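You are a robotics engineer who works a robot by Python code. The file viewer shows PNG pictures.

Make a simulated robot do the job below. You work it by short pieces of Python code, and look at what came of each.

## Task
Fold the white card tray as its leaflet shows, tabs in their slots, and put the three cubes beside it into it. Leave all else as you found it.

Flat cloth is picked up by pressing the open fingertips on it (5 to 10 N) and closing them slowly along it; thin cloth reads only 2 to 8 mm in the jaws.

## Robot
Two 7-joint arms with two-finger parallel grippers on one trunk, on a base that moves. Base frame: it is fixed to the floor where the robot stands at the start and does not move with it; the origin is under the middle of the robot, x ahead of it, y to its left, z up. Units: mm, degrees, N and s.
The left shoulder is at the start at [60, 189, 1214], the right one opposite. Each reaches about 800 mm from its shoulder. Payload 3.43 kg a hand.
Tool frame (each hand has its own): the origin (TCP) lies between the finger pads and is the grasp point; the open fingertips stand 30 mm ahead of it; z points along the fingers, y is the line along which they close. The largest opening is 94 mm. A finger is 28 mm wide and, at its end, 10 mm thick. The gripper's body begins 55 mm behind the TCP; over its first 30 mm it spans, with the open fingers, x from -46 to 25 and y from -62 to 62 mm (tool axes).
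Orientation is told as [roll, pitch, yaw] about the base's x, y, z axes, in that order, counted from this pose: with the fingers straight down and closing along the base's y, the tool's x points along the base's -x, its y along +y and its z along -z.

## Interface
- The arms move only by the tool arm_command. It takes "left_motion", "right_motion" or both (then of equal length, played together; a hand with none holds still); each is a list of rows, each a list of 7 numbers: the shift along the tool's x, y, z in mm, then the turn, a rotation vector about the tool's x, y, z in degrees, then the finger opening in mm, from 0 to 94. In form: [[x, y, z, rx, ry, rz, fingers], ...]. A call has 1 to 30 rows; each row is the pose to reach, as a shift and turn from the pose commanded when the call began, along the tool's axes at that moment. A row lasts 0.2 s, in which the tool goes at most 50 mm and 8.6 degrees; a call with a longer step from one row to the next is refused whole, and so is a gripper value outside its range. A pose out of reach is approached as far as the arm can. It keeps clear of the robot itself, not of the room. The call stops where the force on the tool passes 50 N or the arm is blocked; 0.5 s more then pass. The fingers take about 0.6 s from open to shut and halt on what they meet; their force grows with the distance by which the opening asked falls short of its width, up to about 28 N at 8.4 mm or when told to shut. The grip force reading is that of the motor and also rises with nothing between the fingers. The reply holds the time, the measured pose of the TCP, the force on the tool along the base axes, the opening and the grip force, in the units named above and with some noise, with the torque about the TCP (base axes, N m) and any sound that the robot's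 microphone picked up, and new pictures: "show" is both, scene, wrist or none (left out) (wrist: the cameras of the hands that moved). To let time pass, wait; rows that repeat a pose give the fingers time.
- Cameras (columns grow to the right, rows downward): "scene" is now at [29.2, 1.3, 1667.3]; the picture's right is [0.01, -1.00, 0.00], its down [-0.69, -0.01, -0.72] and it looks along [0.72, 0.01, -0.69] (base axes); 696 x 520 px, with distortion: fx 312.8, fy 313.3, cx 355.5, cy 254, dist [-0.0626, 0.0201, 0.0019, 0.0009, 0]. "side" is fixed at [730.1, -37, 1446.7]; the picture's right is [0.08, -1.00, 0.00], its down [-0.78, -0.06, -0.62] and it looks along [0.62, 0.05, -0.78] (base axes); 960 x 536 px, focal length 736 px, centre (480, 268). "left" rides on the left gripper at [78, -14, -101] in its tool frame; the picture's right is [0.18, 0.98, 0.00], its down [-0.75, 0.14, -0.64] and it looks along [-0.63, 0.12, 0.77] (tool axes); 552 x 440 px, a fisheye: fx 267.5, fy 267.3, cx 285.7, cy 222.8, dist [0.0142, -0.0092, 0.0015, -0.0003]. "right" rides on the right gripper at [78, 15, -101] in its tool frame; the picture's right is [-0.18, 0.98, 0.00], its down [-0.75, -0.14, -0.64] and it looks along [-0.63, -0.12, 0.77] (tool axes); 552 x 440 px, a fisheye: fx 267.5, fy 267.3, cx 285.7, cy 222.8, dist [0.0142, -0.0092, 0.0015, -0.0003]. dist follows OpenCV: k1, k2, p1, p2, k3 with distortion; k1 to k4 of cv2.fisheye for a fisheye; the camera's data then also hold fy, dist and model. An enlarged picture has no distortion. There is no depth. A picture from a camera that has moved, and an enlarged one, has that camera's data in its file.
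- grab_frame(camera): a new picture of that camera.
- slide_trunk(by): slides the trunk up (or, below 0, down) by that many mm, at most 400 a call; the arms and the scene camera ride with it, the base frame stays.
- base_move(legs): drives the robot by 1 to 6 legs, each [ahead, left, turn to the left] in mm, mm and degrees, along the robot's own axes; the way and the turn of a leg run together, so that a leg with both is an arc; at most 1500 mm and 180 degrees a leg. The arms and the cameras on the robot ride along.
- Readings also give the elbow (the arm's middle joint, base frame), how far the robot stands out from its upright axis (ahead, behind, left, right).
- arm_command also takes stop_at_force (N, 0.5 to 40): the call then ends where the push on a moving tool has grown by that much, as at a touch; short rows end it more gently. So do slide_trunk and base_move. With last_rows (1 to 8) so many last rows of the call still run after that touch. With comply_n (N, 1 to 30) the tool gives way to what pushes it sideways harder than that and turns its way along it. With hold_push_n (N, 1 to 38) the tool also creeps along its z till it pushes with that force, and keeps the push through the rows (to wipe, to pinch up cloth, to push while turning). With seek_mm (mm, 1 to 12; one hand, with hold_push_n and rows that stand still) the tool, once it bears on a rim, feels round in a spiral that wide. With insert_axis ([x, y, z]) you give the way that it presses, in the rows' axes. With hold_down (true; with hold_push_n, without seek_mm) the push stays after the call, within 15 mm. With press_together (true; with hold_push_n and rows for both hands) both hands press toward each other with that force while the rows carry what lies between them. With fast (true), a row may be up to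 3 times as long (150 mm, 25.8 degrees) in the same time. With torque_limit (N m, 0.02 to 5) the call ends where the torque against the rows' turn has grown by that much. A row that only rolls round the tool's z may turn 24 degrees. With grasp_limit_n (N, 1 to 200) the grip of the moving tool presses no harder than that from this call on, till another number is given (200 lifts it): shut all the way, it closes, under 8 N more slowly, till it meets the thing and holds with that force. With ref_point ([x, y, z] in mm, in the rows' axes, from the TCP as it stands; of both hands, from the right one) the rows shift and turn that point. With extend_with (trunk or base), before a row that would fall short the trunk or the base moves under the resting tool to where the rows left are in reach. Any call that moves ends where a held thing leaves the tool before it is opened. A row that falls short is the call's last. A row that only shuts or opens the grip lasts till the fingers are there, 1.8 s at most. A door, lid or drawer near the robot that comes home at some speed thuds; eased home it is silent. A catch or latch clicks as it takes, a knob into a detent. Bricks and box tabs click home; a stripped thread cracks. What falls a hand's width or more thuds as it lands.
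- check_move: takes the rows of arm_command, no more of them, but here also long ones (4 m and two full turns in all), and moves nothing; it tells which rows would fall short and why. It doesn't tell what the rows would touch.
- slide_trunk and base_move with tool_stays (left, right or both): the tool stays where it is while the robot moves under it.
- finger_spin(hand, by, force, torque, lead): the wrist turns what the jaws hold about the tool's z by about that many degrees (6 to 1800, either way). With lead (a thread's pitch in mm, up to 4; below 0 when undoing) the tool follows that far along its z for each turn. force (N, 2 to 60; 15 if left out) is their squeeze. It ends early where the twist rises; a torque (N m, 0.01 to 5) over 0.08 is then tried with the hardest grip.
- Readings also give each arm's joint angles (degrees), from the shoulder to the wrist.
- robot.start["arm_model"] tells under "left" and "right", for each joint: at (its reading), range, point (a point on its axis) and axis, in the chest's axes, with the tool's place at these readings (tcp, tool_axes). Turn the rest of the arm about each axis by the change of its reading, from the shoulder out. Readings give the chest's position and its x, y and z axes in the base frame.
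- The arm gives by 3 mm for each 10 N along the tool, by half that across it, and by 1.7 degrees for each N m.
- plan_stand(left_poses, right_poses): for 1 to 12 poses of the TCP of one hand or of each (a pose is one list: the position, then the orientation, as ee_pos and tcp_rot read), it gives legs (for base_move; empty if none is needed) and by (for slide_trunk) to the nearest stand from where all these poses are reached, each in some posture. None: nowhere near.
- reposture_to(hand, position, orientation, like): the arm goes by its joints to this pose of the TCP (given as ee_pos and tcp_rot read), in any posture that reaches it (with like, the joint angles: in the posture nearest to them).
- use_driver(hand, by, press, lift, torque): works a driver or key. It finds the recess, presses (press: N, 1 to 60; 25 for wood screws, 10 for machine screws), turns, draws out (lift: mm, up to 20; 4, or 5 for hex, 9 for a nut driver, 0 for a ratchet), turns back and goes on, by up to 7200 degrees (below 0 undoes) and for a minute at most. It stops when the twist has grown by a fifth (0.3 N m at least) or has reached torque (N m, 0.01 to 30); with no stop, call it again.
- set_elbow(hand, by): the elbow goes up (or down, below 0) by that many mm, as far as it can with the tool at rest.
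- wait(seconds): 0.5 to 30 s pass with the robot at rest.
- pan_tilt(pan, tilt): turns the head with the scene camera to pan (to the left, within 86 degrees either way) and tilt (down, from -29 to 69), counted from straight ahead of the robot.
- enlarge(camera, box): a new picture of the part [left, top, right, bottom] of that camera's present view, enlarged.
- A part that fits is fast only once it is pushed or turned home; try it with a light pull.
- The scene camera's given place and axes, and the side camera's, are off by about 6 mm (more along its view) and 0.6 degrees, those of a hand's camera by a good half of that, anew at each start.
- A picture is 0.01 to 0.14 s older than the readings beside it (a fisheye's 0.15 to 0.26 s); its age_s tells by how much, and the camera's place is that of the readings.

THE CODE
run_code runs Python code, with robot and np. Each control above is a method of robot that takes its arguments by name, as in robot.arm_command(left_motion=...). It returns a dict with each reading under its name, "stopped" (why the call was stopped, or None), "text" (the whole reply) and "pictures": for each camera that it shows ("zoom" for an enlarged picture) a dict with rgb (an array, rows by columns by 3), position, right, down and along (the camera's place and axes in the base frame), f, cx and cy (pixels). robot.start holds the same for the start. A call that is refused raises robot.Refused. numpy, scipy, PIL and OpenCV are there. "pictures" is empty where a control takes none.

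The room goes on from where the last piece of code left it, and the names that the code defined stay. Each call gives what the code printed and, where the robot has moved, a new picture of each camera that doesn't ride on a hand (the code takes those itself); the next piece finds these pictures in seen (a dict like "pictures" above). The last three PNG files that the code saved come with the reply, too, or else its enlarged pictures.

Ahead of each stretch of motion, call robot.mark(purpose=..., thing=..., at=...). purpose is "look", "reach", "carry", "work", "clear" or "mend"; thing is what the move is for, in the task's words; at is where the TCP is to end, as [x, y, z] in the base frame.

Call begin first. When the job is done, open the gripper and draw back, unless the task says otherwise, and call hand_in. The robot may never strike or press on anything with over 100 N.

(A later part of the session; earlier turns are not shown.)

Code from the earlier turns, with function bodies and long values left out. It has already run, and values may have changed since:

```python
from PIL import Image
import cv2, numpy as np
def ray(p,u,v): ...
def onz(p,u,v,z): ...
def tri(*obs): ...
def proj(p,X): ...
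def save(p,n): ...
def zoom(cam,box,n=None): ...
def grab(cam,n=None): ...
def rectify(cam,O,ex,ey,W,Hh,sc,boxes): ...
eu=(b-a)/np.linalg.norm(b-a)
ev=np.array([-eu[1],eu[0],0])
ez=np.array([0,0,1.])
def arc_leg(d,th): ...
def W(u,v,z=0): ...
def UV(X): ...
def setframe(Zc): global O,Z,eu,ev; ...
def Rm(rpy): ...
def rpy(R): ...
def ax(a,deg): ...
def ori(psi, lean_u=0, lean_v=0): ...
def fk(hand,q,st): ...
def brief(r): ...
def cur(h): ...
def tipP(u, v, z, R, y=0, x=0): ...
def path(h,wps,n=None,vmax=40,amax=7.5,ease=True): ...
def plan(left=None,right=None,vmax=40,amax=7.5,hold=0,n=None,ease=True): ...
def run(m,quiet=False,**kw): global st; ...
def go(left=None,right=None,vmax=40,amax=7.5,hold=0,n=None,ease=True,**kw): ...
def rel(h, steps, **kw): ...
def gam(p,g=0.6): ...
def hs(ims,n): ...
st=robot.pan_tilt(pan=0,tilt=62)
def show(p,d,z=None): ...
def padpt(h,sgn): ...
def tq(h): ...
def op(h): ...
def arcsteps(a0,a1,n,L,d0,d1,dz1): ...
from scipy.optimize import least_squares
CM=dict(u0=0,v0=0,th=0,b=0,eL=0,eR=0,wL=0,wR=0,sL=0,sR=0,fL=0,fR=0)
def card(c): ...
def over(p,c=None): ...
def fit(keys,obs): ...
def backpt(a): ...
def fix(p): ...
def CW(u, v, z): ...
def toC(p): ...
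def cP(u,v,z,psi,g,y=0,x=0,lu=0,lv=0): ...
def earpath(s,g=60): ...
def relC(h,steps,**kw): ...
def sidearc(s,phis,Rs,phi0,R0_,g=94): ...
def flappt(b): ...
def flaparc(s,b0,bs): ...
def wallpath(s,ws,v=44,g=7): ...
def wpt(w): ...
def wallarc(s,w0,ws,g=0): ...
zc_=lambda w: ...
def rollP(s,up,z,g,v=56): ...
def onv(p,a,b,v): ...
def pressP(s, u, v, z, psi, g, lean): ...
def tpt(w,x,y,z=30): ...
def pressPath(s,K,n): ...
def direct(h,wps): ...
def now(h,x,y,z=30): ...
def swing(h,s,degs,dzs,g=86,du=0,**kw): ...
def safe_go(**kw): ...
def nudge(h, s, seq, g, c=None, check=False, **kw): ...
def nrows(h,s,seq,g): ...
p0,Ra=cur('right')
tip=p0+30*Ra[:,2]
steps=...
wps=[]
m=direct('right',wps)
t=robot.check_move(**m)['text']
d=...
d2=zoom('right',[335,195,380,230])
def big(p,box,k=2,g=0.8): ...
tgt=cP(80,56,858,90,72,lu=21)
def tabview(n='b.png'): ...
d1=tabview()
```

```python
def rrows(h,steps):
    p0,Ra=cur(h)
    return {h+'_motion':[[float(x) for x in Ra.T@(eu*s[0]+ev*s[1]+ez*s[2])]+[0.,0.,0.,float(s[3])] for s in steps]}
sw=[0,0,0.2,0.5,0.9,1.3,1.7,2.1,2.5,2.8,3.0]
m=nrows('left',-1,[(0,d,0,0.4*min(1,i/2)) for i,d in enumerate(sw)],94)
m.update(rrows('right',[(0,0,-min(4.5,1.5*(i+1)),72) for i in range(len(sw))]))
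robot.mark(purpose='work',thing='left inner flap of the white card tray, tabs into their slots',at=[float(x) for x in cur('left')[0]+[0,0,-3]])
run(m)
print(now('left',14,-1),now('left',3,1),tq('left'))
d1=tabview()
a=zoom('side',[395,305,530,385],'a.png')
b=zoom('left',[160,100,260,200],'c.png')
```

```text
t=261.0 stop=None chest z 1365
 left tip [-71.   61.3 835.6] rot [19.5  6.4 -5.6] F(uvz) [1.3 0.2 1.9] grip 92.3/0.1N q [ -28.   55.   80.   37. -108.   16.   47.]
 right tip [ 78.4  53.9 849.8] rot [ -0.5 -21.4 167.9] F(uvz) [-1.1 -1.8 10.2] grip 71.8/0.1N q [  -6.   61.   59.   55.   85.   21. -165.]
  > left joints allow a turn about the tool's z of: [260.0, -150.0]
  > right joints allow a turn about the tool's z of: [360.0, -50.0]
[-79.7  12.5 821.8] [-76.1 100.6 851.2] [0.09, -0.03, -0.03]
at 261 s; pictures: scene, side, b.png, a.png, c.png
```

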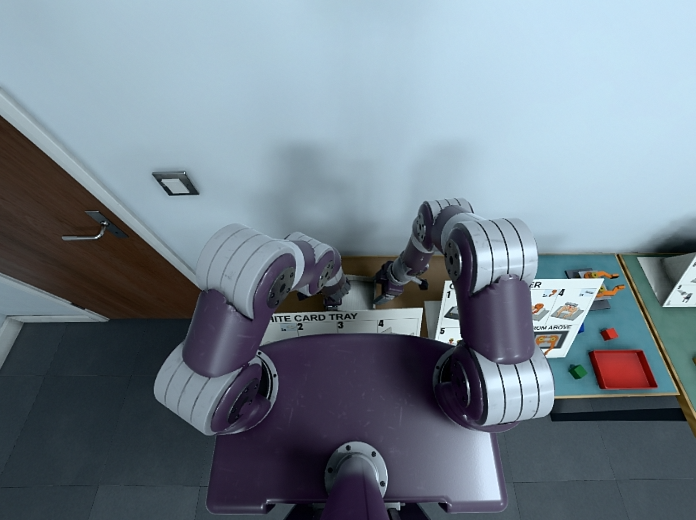

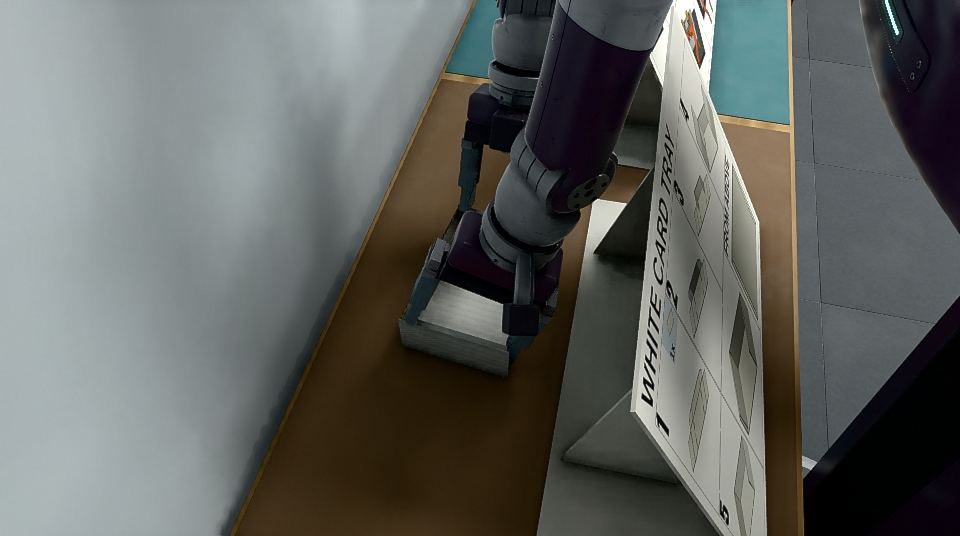

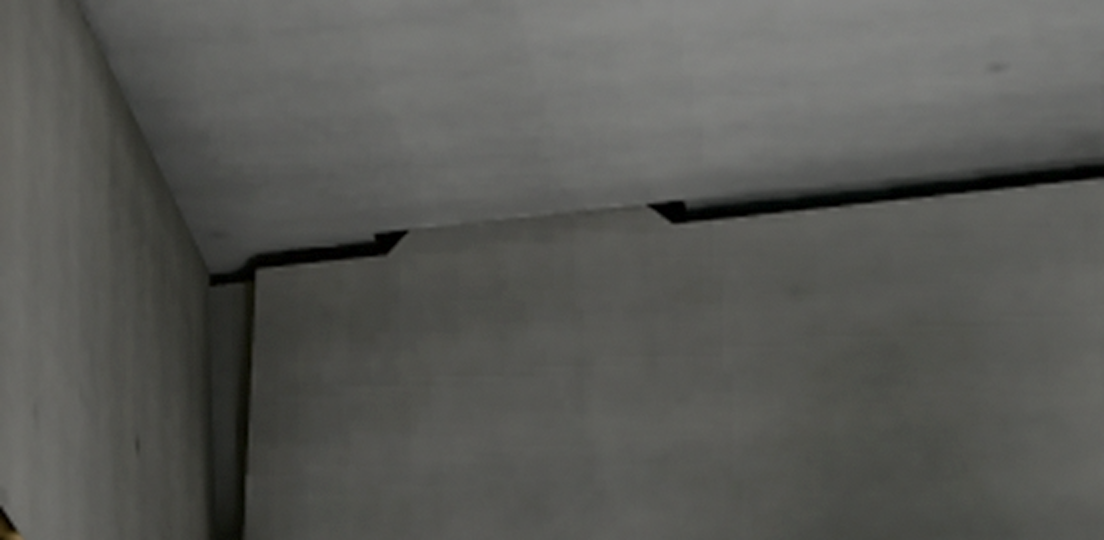

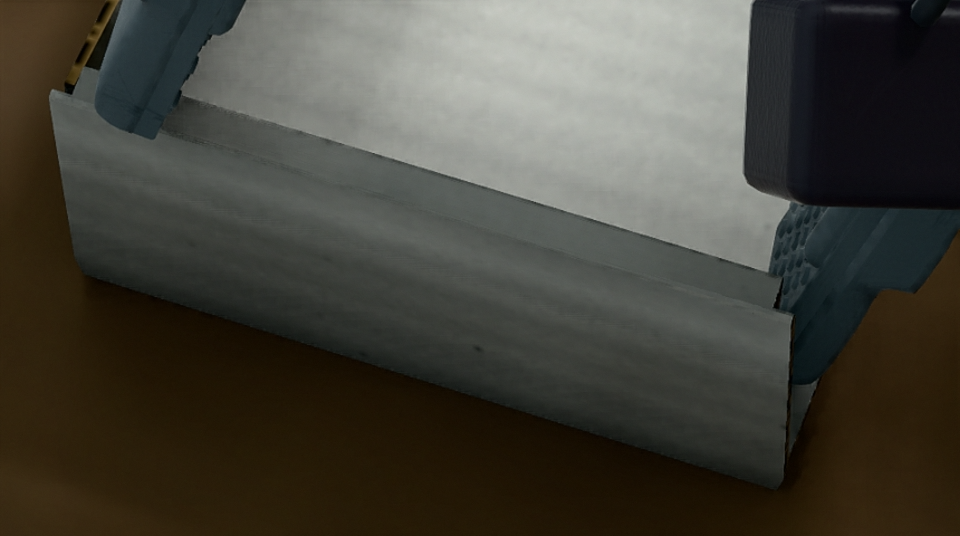

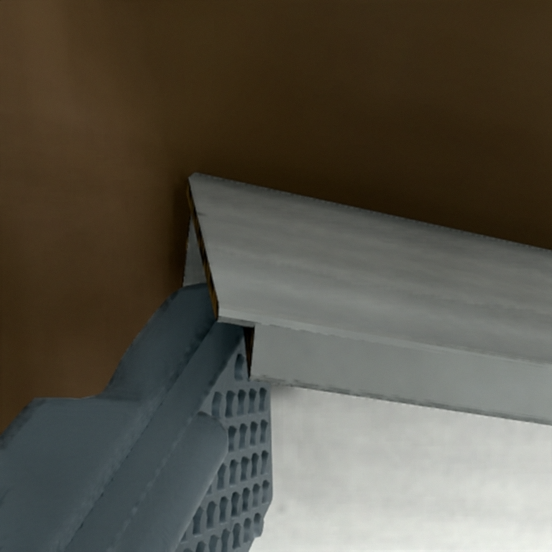

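```python
seq=[(0,0,0.0,-1.0*i,0.12*i,0) for i in range(1,9)]
nudge('left',-1,seq,94)
print(now('left',14,-1),now('left',3,1),tq('left'))
d1=tabview()
a=zoom('side',[395,305,530,385],'a.png')
```

```text
t=262.8 stop=None chest z 1364
 left tip [-72.   59.9 834.5] rot [20.3  7.  -5.7] F(uvz) [-0.  -1.7 12.6] grip 92.5/1.4N q [ -28.   56.   80.   35. -108.   17.   48.]
 right tip [ 78.5  53.7 849.8] rot [ -0.6 -21.4 167.9] F(uvz) [-1.6  0.   9.6] grip 72.2/0.0N q [  -6.   61.   58.   55.   85.   21. -165.]
  > left joints allow a turn about the tool's z of: [260.0, -160.0]
  > heard: click, click
[-80.9  11.2 820.3] [-76.7  99.1 850.8] [0.71, 0.1, 0.05]
at 263 s; pictures: scene, side, b.png, a.png
```

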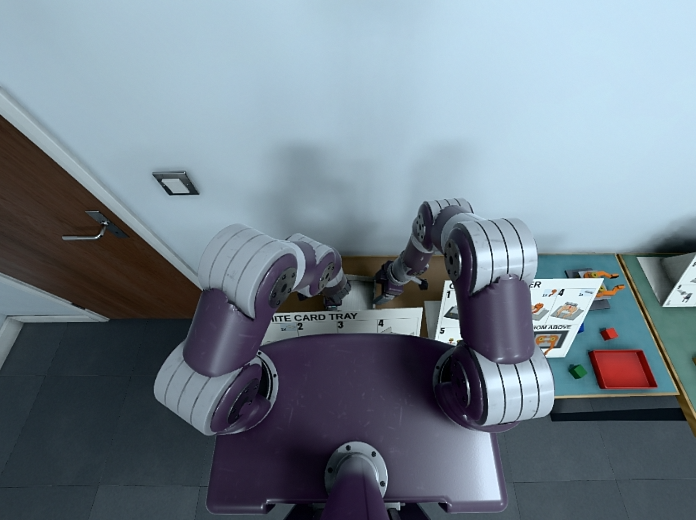

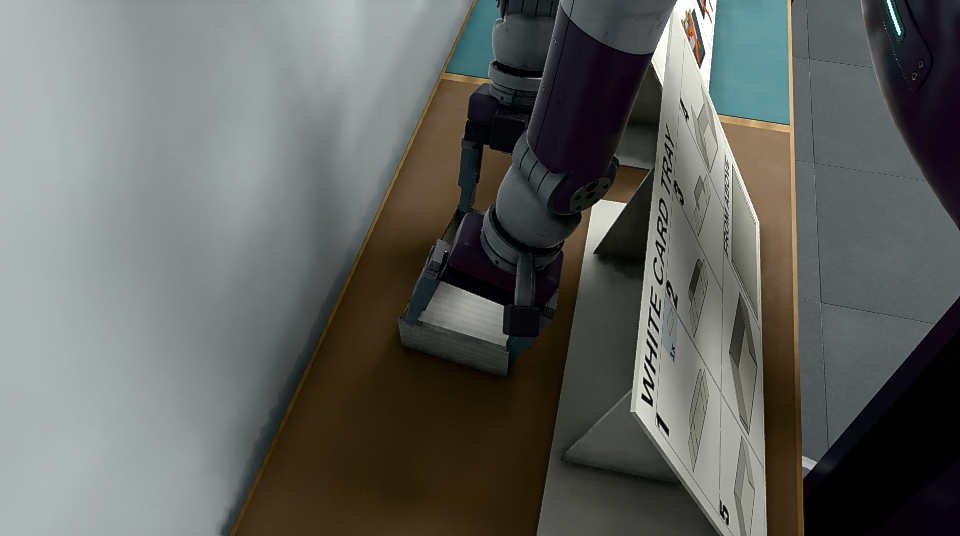

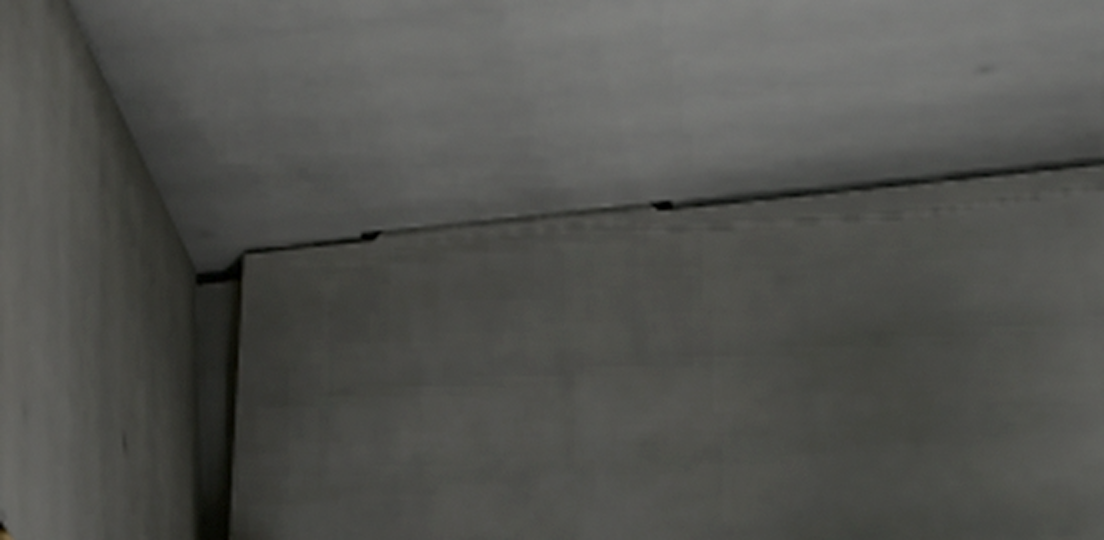

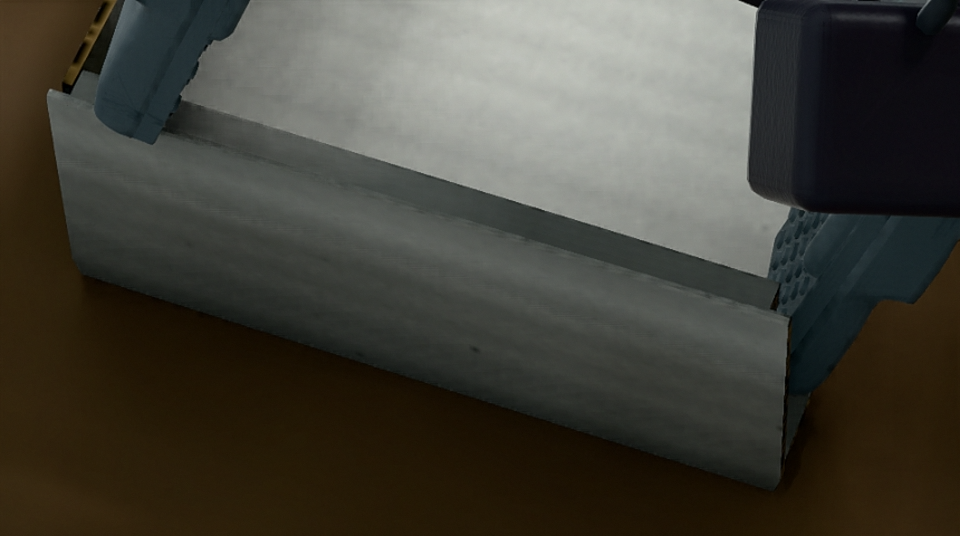

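```python
Z1=zoom('scene',[550,305,660,400],'a.png')
Z2=zoom('scene',[420,240,640,400],'b.png')
print(st['text'])
print({k:[(j['range']) for j in v['joints']] if 'joints' in v else v for k,v in robot.start['arm_model'].items()})
```

```text
time_s: 262.8
left_ee_pos: [1133.1, 3.4, 862.4]
left_tcp_rot: [20.3, 7.0, -5.7]
left_wrist_force: [-0.3, -1.7, 12.6]
left_torque: [0.72, -0.02, 0.05]
left_grip_width: 92.5
left_grasp_force: 1.4
left_joint angles: [-28.5, 55.9, 80.1, 35.4, -107.6, 17.1, 47.6]
left_elbow: [1103.2, -129.2, 1315.0]
right_ee_pos: [1288.7, -19.6, 877.7]
right_tcp_rot: [-0.6, -21.4, 167.9]
right_wrist_force: [-1.6, 0.3, 9.6]
right_torque: [0.42, 0.07, 0.0]
right_grip_width: 72.2
right_grasp_force: 0.0
right_joint angles: [-6.0, 60.8, 58.4, 54.6, 84.6, 21.2, -164.8]
right_elbow: [1358.8, -101.1, 1334.0]
left joints allow a turn about the tool's z of: [260.0, -160.0]
trunk travel left (down, up): [-935.0, 55.0]
robot x, y, heading: [1143.9, -389.0, 80.6]
stands out: [450.0, 246.0, 277.0, 261.0]
chest position: [1145.5, -388.5, 1364.0]
chest axes: [[0.1676, 0.9859, 0.0005], [-0.9859, 0.1676, 0.0004], [0.0003, -0.0006, 1.0]]
head pan, tilt: [0.0, 61.9]
heard: click, click
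{'left': {'at': [-4.04, 21.9, 17.8, 109.09, -0.01, 31.18, 4.05], 'range': [[-129.0, 129.0], [-18.0, 155.0], [-26.0, 95.0], [2.0, 147.0], [-164.0, 164.0], [-115.0, 55.0], [-172.0, 172.0]], 'point': [[58.1, 188.7, -99.5], [57.9, 188.7, 0.5], [116.7, 184.5, 147.9], [244.3, 175.5, 248.1], [318.7, 170.2, 192.2], [414.1, 163.5, 35.1], [414.2, 163.5, -34.9]], 'axis': [[-0.0017, -0.0001, 1.0], [0.0705, 0.9975, 0.0002], [0.0705, 0.9975, 0.0002], [0.0705, 0.9975, 0.0002], [-0.5183, 0.0365, 0.8544], [0.0706, 0.9975, 0.0003], [-0.0022, -0.0001, 1.0]], 'slides': [False, False, False, False, False, False, False], 'tcp': [414.5, 163.6, -169.9], 'tool_axes': [[-1.0, 0.0001, -0.0022], [0.0001, 1.0, 0.0001], [0.0022, 0.0001, -1.0]]}, 'right': {'at': [-8.1, 27.95, 21.5, 106.94, -0.02, 23.57, 8.11], 'range': [[-129.0, 129.0], [-18.0, 155.0], [-26.0, 95.0], [2.0, 147.0], [-164.0, 164.0], [-115.0, 55.0], [-172.0, 172.0]], 'point': [[58.1, -188.9, -99.5], [57.9, -188.9, 0.5], [131.3, -178.5, 140.9], [273.0, -158.3, 218.0], [338.9, -148.9, 152.7], [412.1, -138.6, -15.7], [412.2, -138.6, -85.7]], 'axis': [[0.0017, 0.0001, -1.0], [-0.1408, 0.99, -0.0002], [-0.1408, 0.99, -0.0002], [-0.1408, 0.99, -0.0002], [0.3981, 0.0565, -0.9156], [-0.1411, 0.99, -0.0003], [0.0024, 0.0, -1.0]], 'slides': [False, False, False, False, False, False, False], 'tcp': [412.6, -138.5, -220.7], 'tool_axes': [[-1.0, -0.0001, -0.0024], [-0.0001, 1.0, 0.0], [0.0024, 0.0, -1.0]]}}
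at 263 s; pictures: a.png, b.png
```

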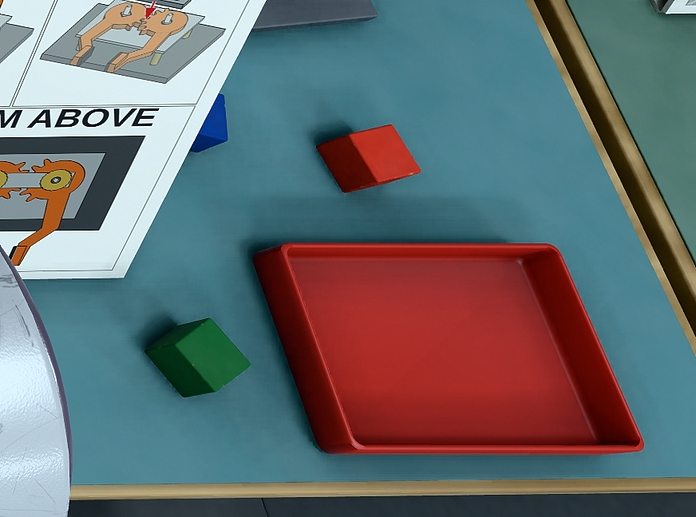

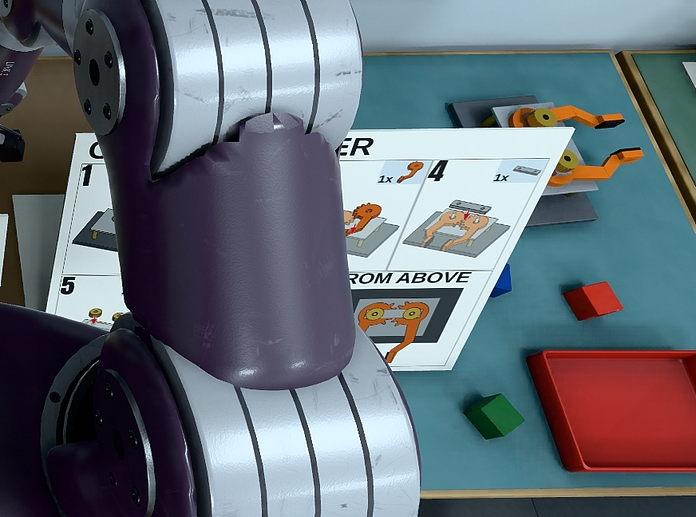

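```python
P0=robot.start['pictures'];print(P0.keys())
save(P0['side'],'a.png');save(P0['scene'],'b.png')
z=zoom('side',[420,0,800,220],'c.png')
```

```text
dict_keys(['scene', 'right', 'left', 'side'])
at 263 s; pictures: a.png, b.png, c.png
```

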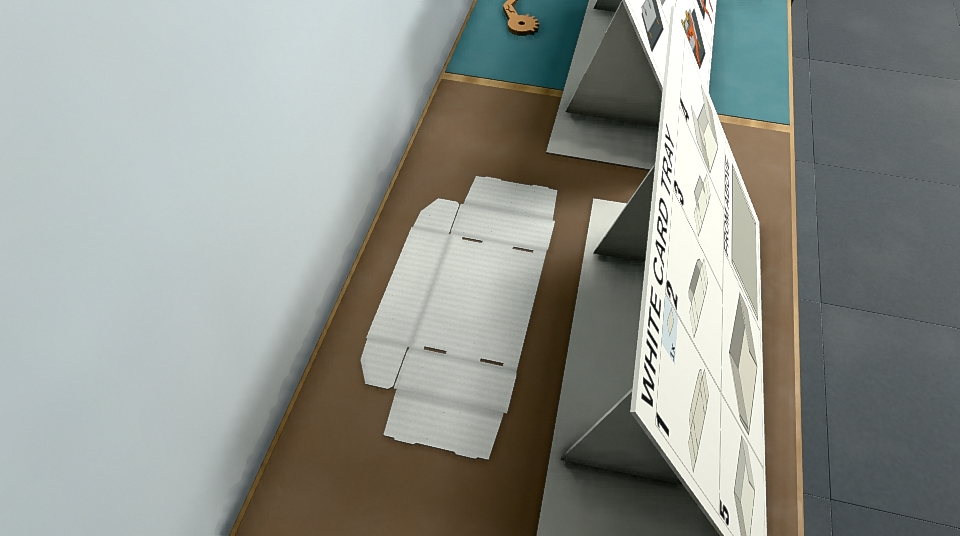

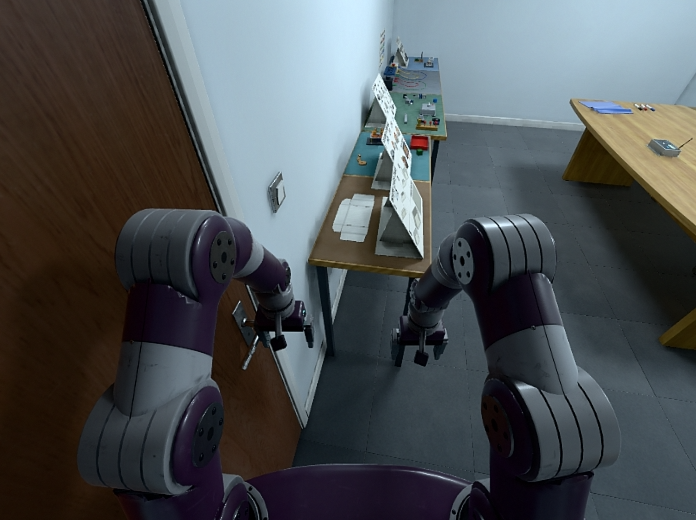

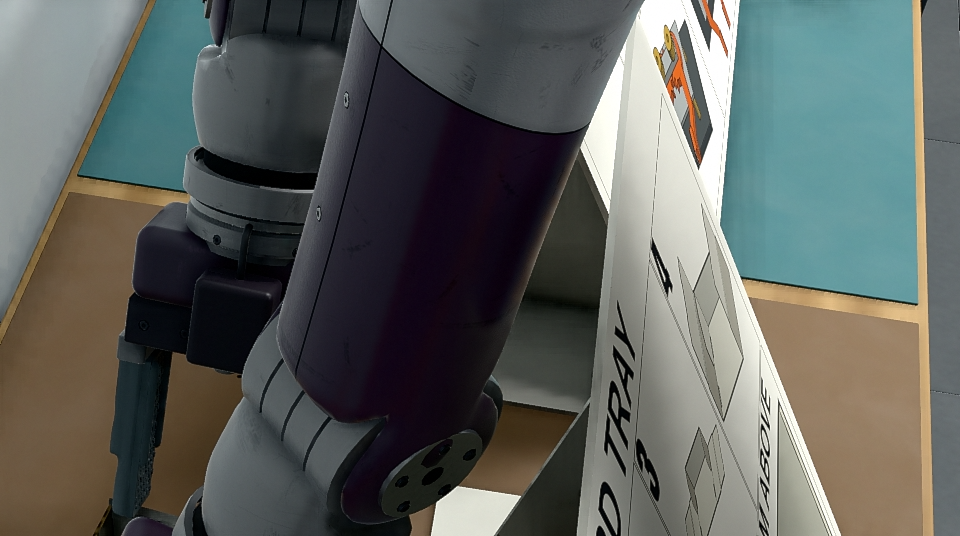

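```python
def cubepts(u,v,th,a,z0=802.5):
    R=ax([0,0,1],th)
    return np.array([W(*(R@np.array([sx*a/2,sy*a/2,0])+[u,v,z0+k*a])) for k in (1,0) for sx,sy in((-1,1),(1,1),(1,-1),(-1,-1))])
def fitcube(obs,x0,a=None):
    def res(x):
        P=cubepts(x[0],x[1],x[2],a or x[3])
        return np.concatenate([proj(p,P[i])[0]-uv for p,i,uv in obs])
    s=least_squares(res,x0);print(np.round(s.x,1),np.round(s.fun,1));return s.x
p=fix(Z1)
cg=fitcube([(p,0,(178,338)),(p,1,(210,317)),(p,2,(251,364)),(p,3,(215,391)),(p,4,(145,351)),(p,7,(183,398))],[670,-209,30,35])
cr=fitcube([(p,0,(347,134)),(p,1,(392,124)),(p,2,(421,171)),(p,3,(376,185)),(p,4,(316,146)),(p,7,(343,193))],[806,-100,10,35])
print('blue',UV(onz(p,225,95,835)),UV(onz(p,228,142,835)),UV(onz(p,205,122,835)),UV(onz(p,192,153,802.5)))
print('leaflet bottom right',UV(onz(p,125,278,805)))
p2=fix(Z2)
for z in (1030,1050,1070): print('top right',UV(onz(p2,575,127,z)),UV(onz(p2,76,132,z)))
print('red tray',[UV(onz(p,*q,830)) for q in((282,244),(555,244),(646,451),(352,453))],UV(onz(p,252,252,803)))
```

```text
[ 682.6 -197.8   28.4   28.4] [-2.3  4.4  1.8  0.   0.8  0.1  0.5 -0.8 -0.6 -1.7 -0.2 -2.1]
[822.4 -86.9  12.2  28.6] [ 1.5  0.7 -0.5  0.4 -0.   0.8  1.5 -2.6 -1.7  0.5 -0.9  0.1]
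blue [737.7 -53.1 835. ] [729.5 -81.2 835. ] [720.1 -69.3 835. ] [729.7 -79.8 802.5]
leaflet bottom right [ 663.5 -153.1  805. ]
top right [ 690.9   15.9 1030. ] [ 249.1   12.1 1030. ]
top right [ 673.1    7.2 1050. ] [ 242.8    3.4 1050. ]
top right [ 655.3   -1.5 1070. ] [ 236.6   -5.2 1070. ]
red tray [array([ 743.5, -138.6,  830. ]), array([ 900.7, -139. ,  830. ]), array([ 900.9, -248.2,  830. ]), array([ 740.6, -248.9,  830. ])] [ 744.6 -138.2  803. ]
at 263 s; pictures: none, as the robot has not moved
```

```python
seq=[(0,-0.5,0,3,0,0),(0,-1.5,0,7,0,0),(0,-2.5,2,13,0.5,0),(-0.5,-3,5,26,2,1),(-2,-3,7,48,5,3),(-4,-3,6,78,9,5),(-6,-3,2,112,13,6),(-6.5,-3,-4,146,16,6),(-6.5,-3,-9,170,17,6)]
m=nrows('left',-1,seq,94)
t=robot.check_move(**m)['text'];print(t)
if 'every row' in t:
    robot.mark(purpose='clear',thing='left wall of the white card tray',at=[float(x) for x in cur('left')[0]+[0,0,180]])
    run(m)
    d1=tabview('b.png')
    d=zoom('right',[235,200,375,285],'a.png')
```

```text
every row is in reach
t=265.4 stop=None chest z 1363
 left tip [ -78.5   69.4 1011.3] rot [ 1.2  2.1 -5.3] F(uvz) [-0.6 -0.4  0.1] grip 92.0/0.1N q [-18.  61.  -9. 120. -18.   8. -50.]
 right tip [ 79.2  53.6 849.2] rot [ -0.6 -21.4 167.8] F(uvz) [ 0.  -2.5 13.7] grip 71.6/0.1N q [  -6.   60.   59.   54.   85.   21. -165.]
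  > left joints allow a turn about the tool's z of: [120.0, -230.0]
at 265 s; pictures: scene, side, b.png, a.png
```

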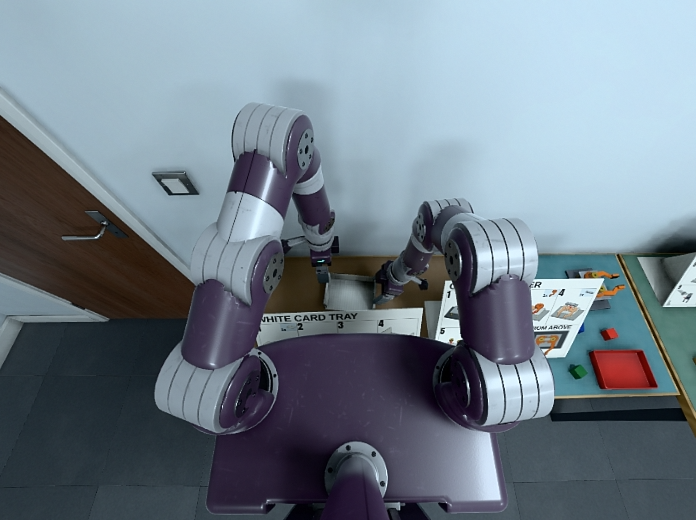

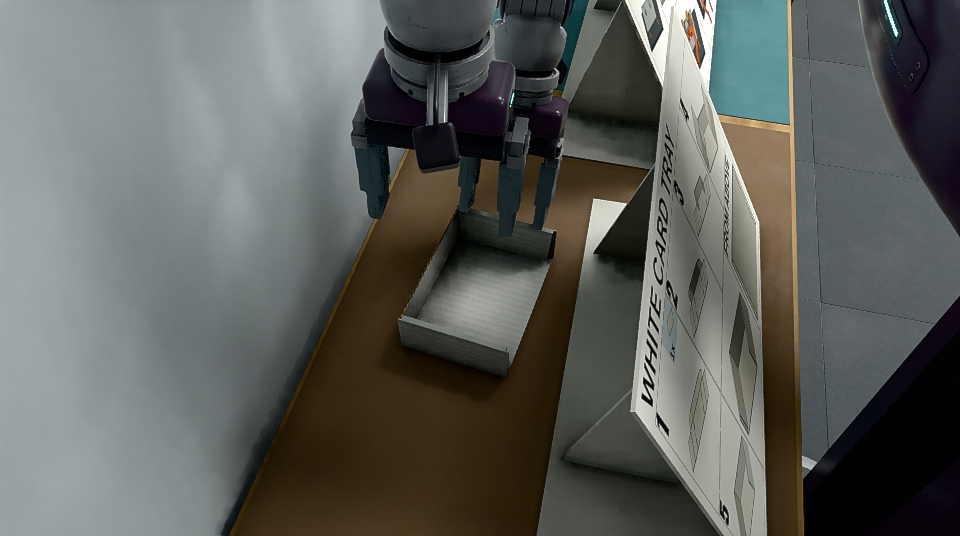

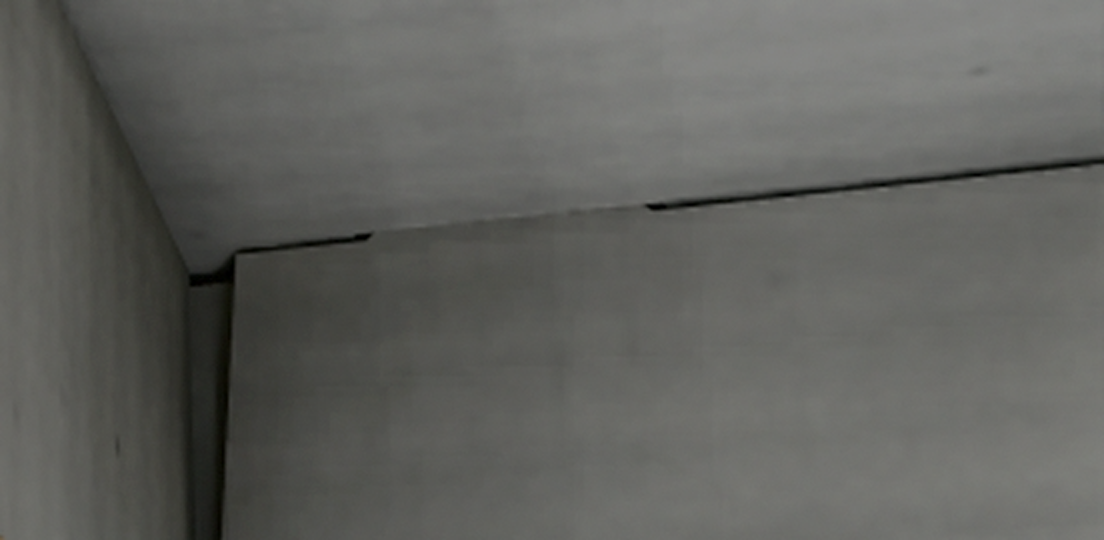

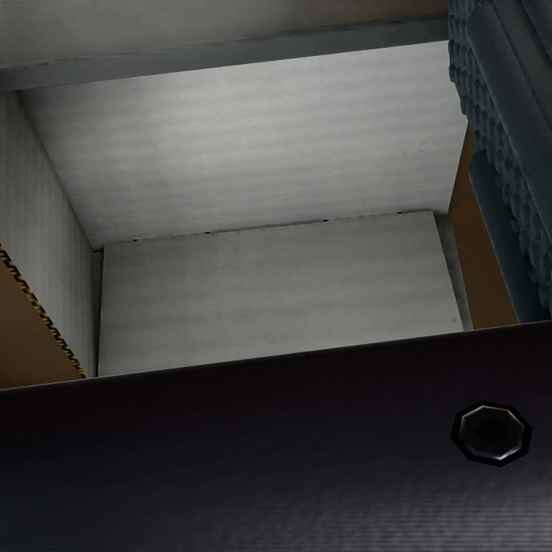

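```python
z=zoom('side',[445,195,570,275]);Image.fromarray(gam(z)).save('a.png')
c=grab('left','b.png')
def TP(u,v,z,psi,g,lu=0,lv=0):
    R=ori(psi,lu,lv); return (tipP(u,v,z,R),R,g)
WL=[TP(-110,55,1130,-72,94),TP(-300,-40,1180,-25,94),TP(-430,-190,1180,25,94)]
WR=[TP(82,54,875,87,72,21),TP(100,54,1000,85,64,16),TP(135,50,1125,80,56,15)]
m=plan(left=WL,right=WR);print(len(m['left_motion']),robot.check_move(**m)['text'])
```

```text
22 every row is in reach
at 265 s; pictures: scene, side, a.png, b.png
```

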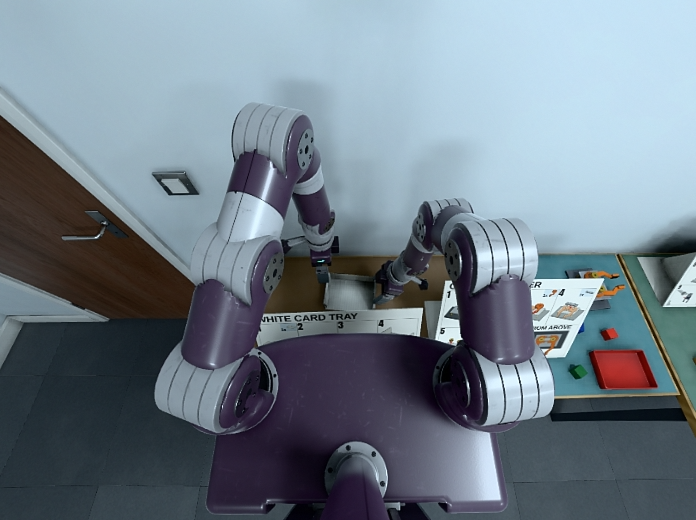

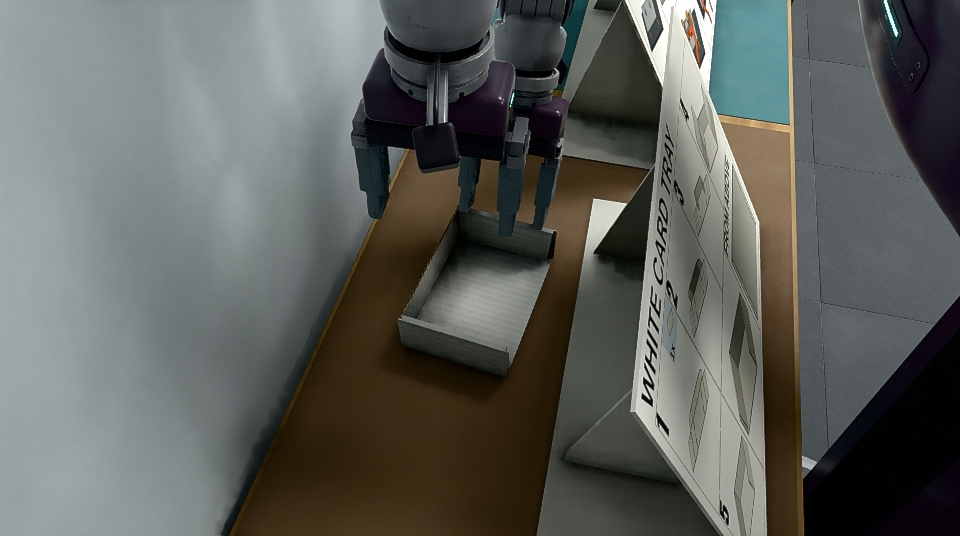

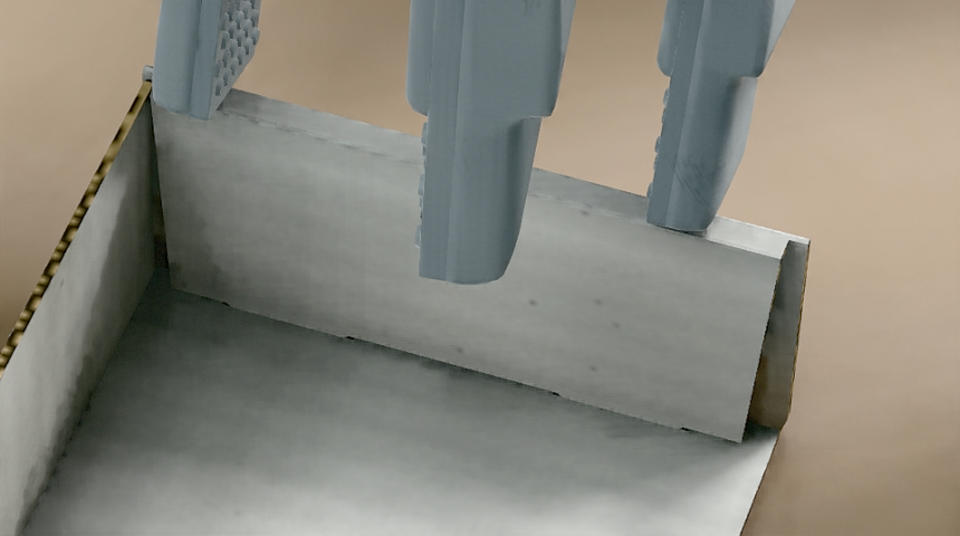

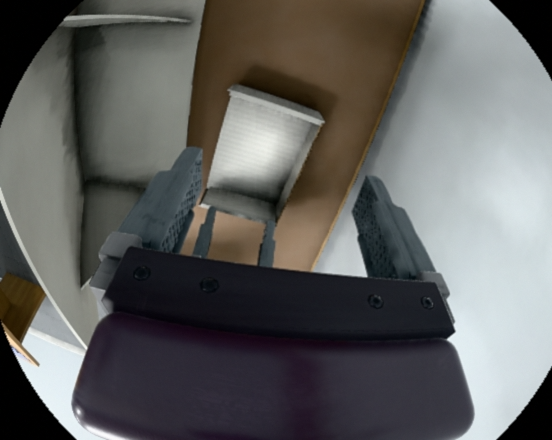

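```python
WR=[TP(80,54,875,87,72,21),TP(76,56,1000,87,64,16),TP(130,50,1125,82,56,15)]
robot.mark(purpose='clear',thing='white card tray',at=[float(x) for x in WR[-1][0]])
safe_go(left=WL,right=WR)
print(UV(np.array(st['left_elbow'])),UV(np.array(st['right_elbow'])))
ZT=zoom('side',[385,195,575,390],'a.png')
ZS=zoom('scene',[290,245,415,325],'b.png')
ZB=zoom('scene',[400,330,696,520],'c.png')
print(np.degrees(np.arctan2(ev[1],ev[0])))
```

```text
t=270.8 stop=None chest z 1365
 left tip [-431.  -190.7 1180.6] rot [ -0.2   0.1 105.4] F(uvz) [0.6 1.3 0.7] grip 92.0/0.1N q [ 72.  23.  -8. 144.   0.  21. -47.]
 right tip [ 127.    52.2 1122.7] rot [  3.2 -14.6 161.9] F(uvz) [-0.4  0.4 -0.6] grip 56.8/0.1N q [  -2.   21.   28.  109.   36.   26. -113.]
  > left joints allow a turn about the tool's z of: [120.0, -220.0]
  > right joints allow a turn about the tool's z of: [290.0, -60.0]
[-309.9 -231.1 1655.8] [ 191.1  -75.8 1591.6]
80.42626964908253
at 271 s; pictures: scene, side, a.png, b.png, c.png
```

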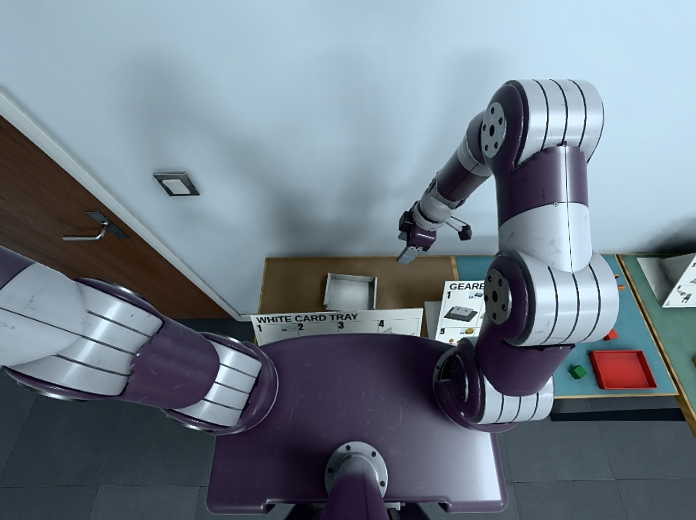

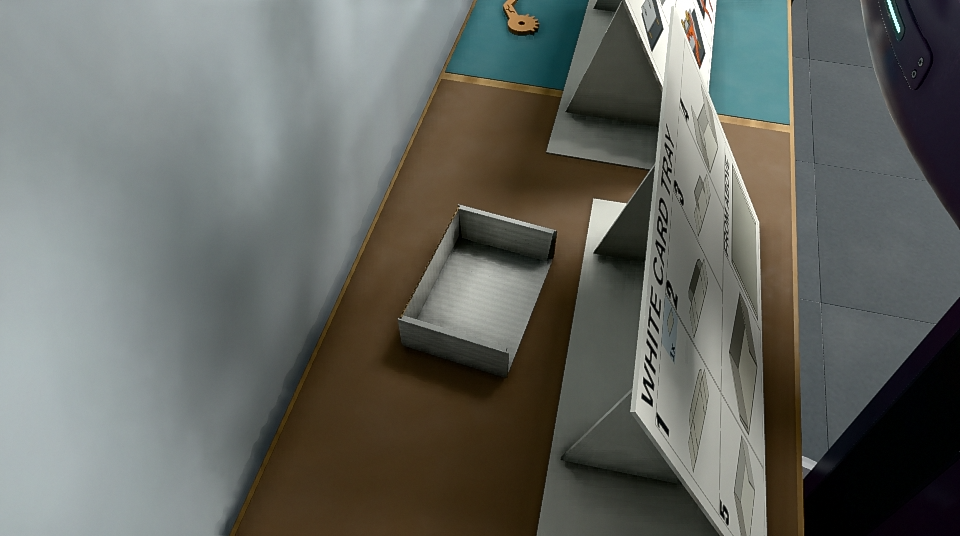

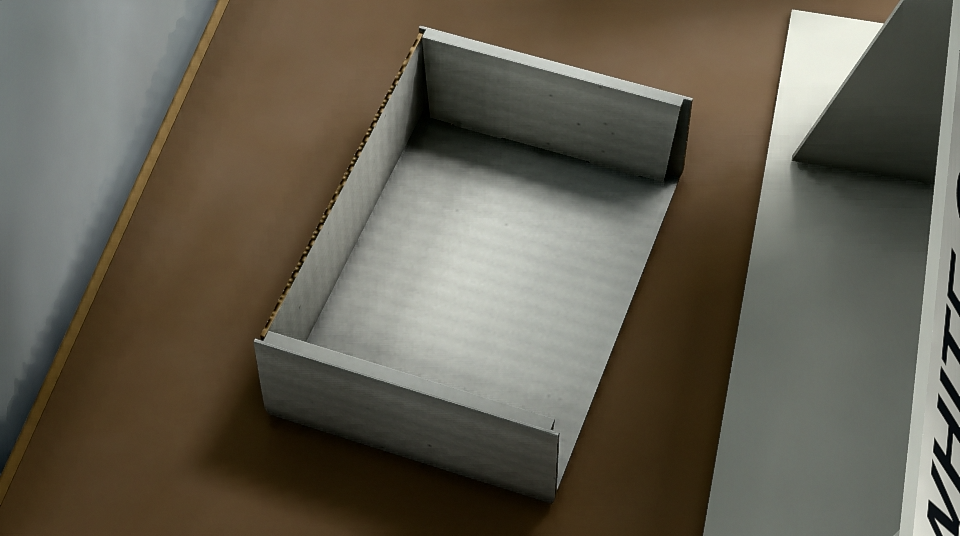

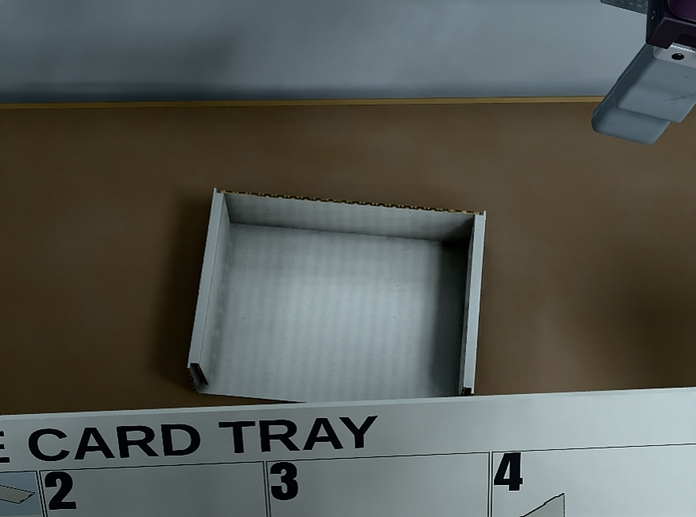

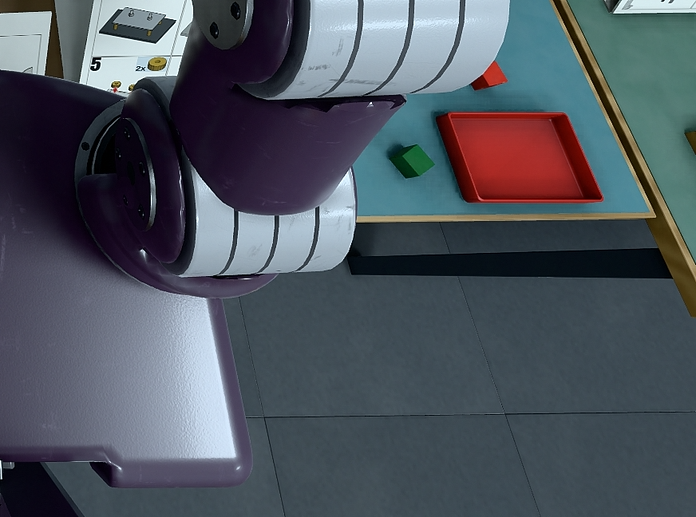

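```python
CM.update(wL=90,sL=90,fL=90,eL=90)
fit(['u0','v0','th'],[(ZS,'wallL',2,(216,188)),(ZS,'wallL',1,(189,367)),(ZS,'wallR',2,(485,211)),(ZS,'wallR',1,(473,392))])
fit(['u0','v0','th'],[(ZT,'wallL',2,(256,339)),(ZT,'wallL',1,(559,432)),(ZT,'wallR',2,(419,28)),(ZT,'wallR',1,(692,100))])
robot.mark(purpose='reach',thing='blue cube',at=[float(x) for x in W(720,-64,840)])
st=robot.base_move(legs=[[0,-195,0]]);brief(st);print(st['robot x, y, heading'],UV(np.array(st['chest position'])))
c=grab('right','a.png')
ZS2=zoom('scene',[225,245,420,345],'b.png')
Z3=zoom('scene',[480,290,620,400],'c.png')
```

```text
{'u0': -9.6, 'v0': -0.4, 'th': -5.4} res mm [-0.1 -1.   0.   0.8  0.1 -1.  -0.   1.1]
{'u0': -10.0, 'v0': -0.3, 'th': -6.0} res mm [-0.1 -0.1  0.2  0.1 -0.  -0.2 -0.1  0.2]
t=272.6 stop=None chest z 1366
 left tip [-238.8 -190.5 1179. ] rot [ -0.4   0.3 105.8] F(uvz) [-0.2 -0.5 -0.7] grip 92.0/0.0N q [ 72.  23.  -8. 144.   0.  21. -46.]
 right tip [ 320.2   52.9 1122.9] rot [  3.2 -14.4 161.8] F(uvz) [-1.2  0.1 -0.3] grip 56.8/0.1N q [  -2.   21.   28.  109.   36.   26. -113.]
[1338.0, -418.8, 80.7] [ 200.3 -333.9 1365.7]
at 273 s; pictures: scene, side, a.png, b.png, c.png
```

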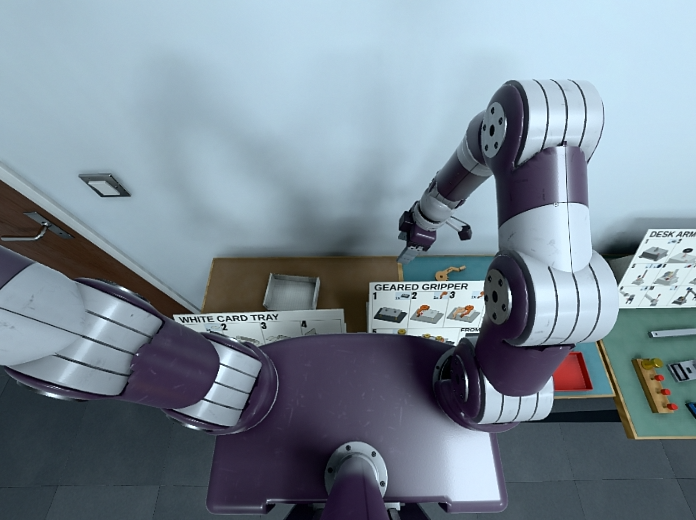

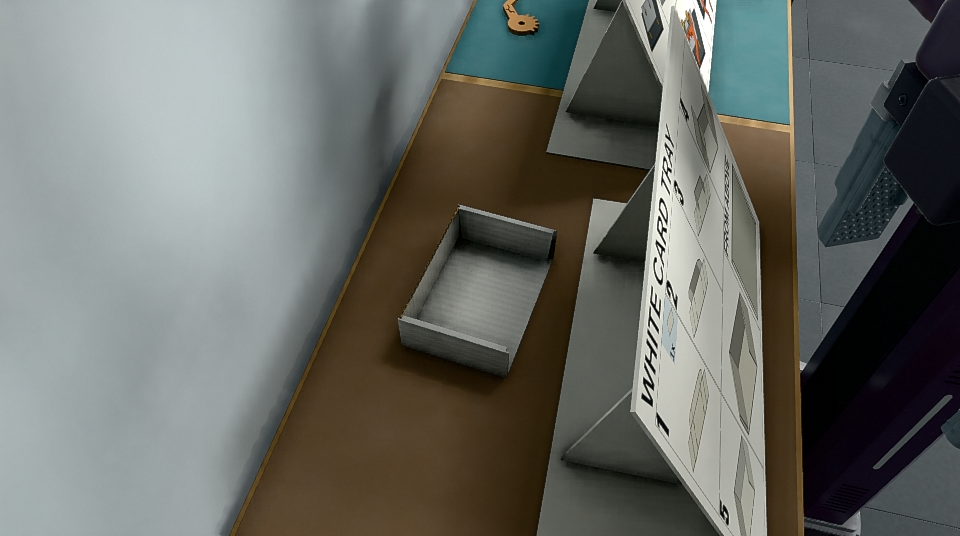

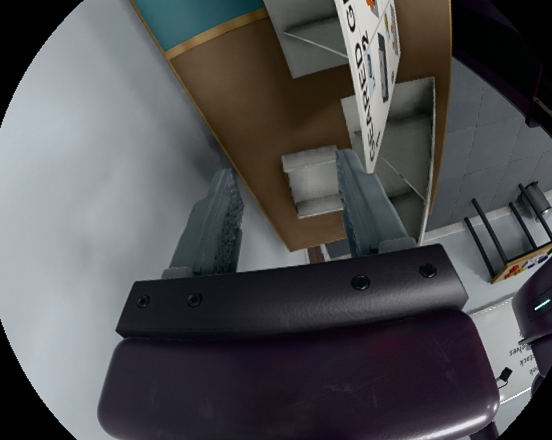

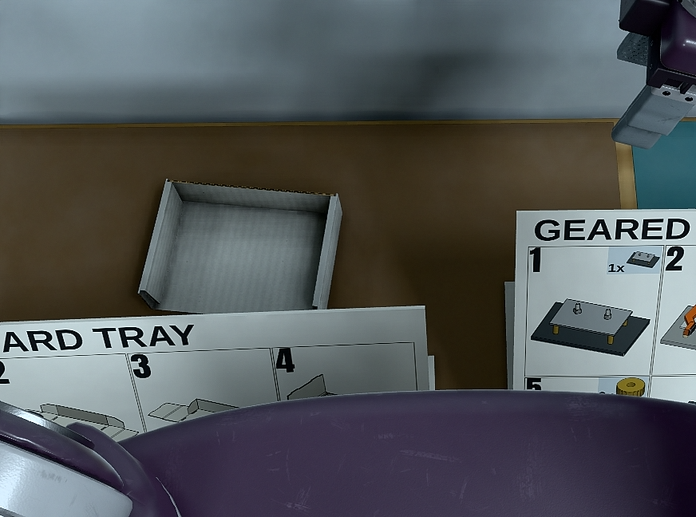

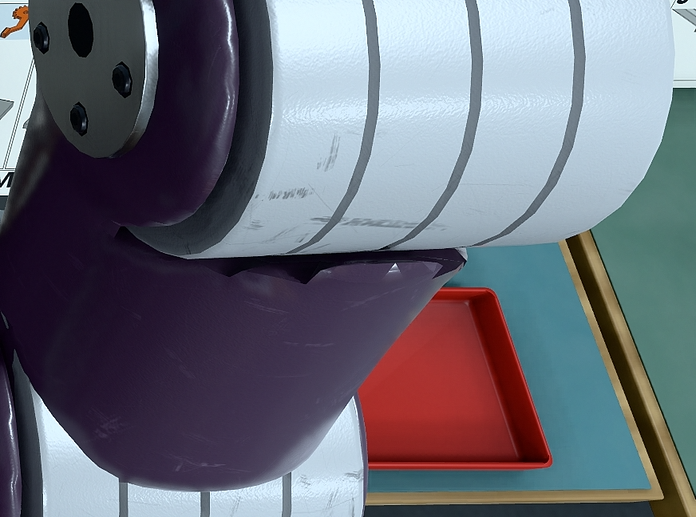

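```python
def GP(u,v,psi,g,lean=0,back=0,dz=0,z=817,reach=9):
    # cube centre (u,v,z) lies 'reach' mm behind the fingertips; lean: top of the hand toward its camera
    R=ori(psi); R=ax(np.cross(ez,R[:,0]),lean)@R
    return (W(u,v,z+dz)-R[:,2]*(30-reach+back),R,g)
h=GP(720,-64,74,56,15,back=305)
print(UV(h[0]+30*h[1][:,2]))
WR=[TP(560,15,1135,78,56,15),TP(740,-60,1125,75,56,15,-3),h]
safe_go(right=WR,vmax=45)
H1=grab('right','a.png')
print(proj(H1,[W(720,-64,817),W(822,-87,817),W(683,-198,817)]))
z=zoom('right',[400,80,552,330]);Image.fromarray(gam(z)).save('b.png')
```

```text
[ 793.6  -85.1 1102.9]
t=276.6 stop=None chest z 1367
 left tip [-233.1 -190.8 1181.9] rot [ -0.1   0.  105.8] F(uvz) [ 0.1 -0.4  0.2] grip 92.0/0.2N q [ 72.  22.  -6. 144.   0.  21. -46.]
 right tip [ 796.9  -84.5 1100.8] rot [ -0.1 -15.4 154.7] F(uvz) [-0.3  0.4  0. ] grip 56.8/0.0N q [  69.   56.    3.   78.   11.   55. -151.]
  > right joints allow a turn about the tool's z of: [320.0, -20.0]
[[287.3  86.5]
 [269.7  24.4]
 [374.5  75.3]]
at 277 s; pictures: scene, side, a.png, b.png
```

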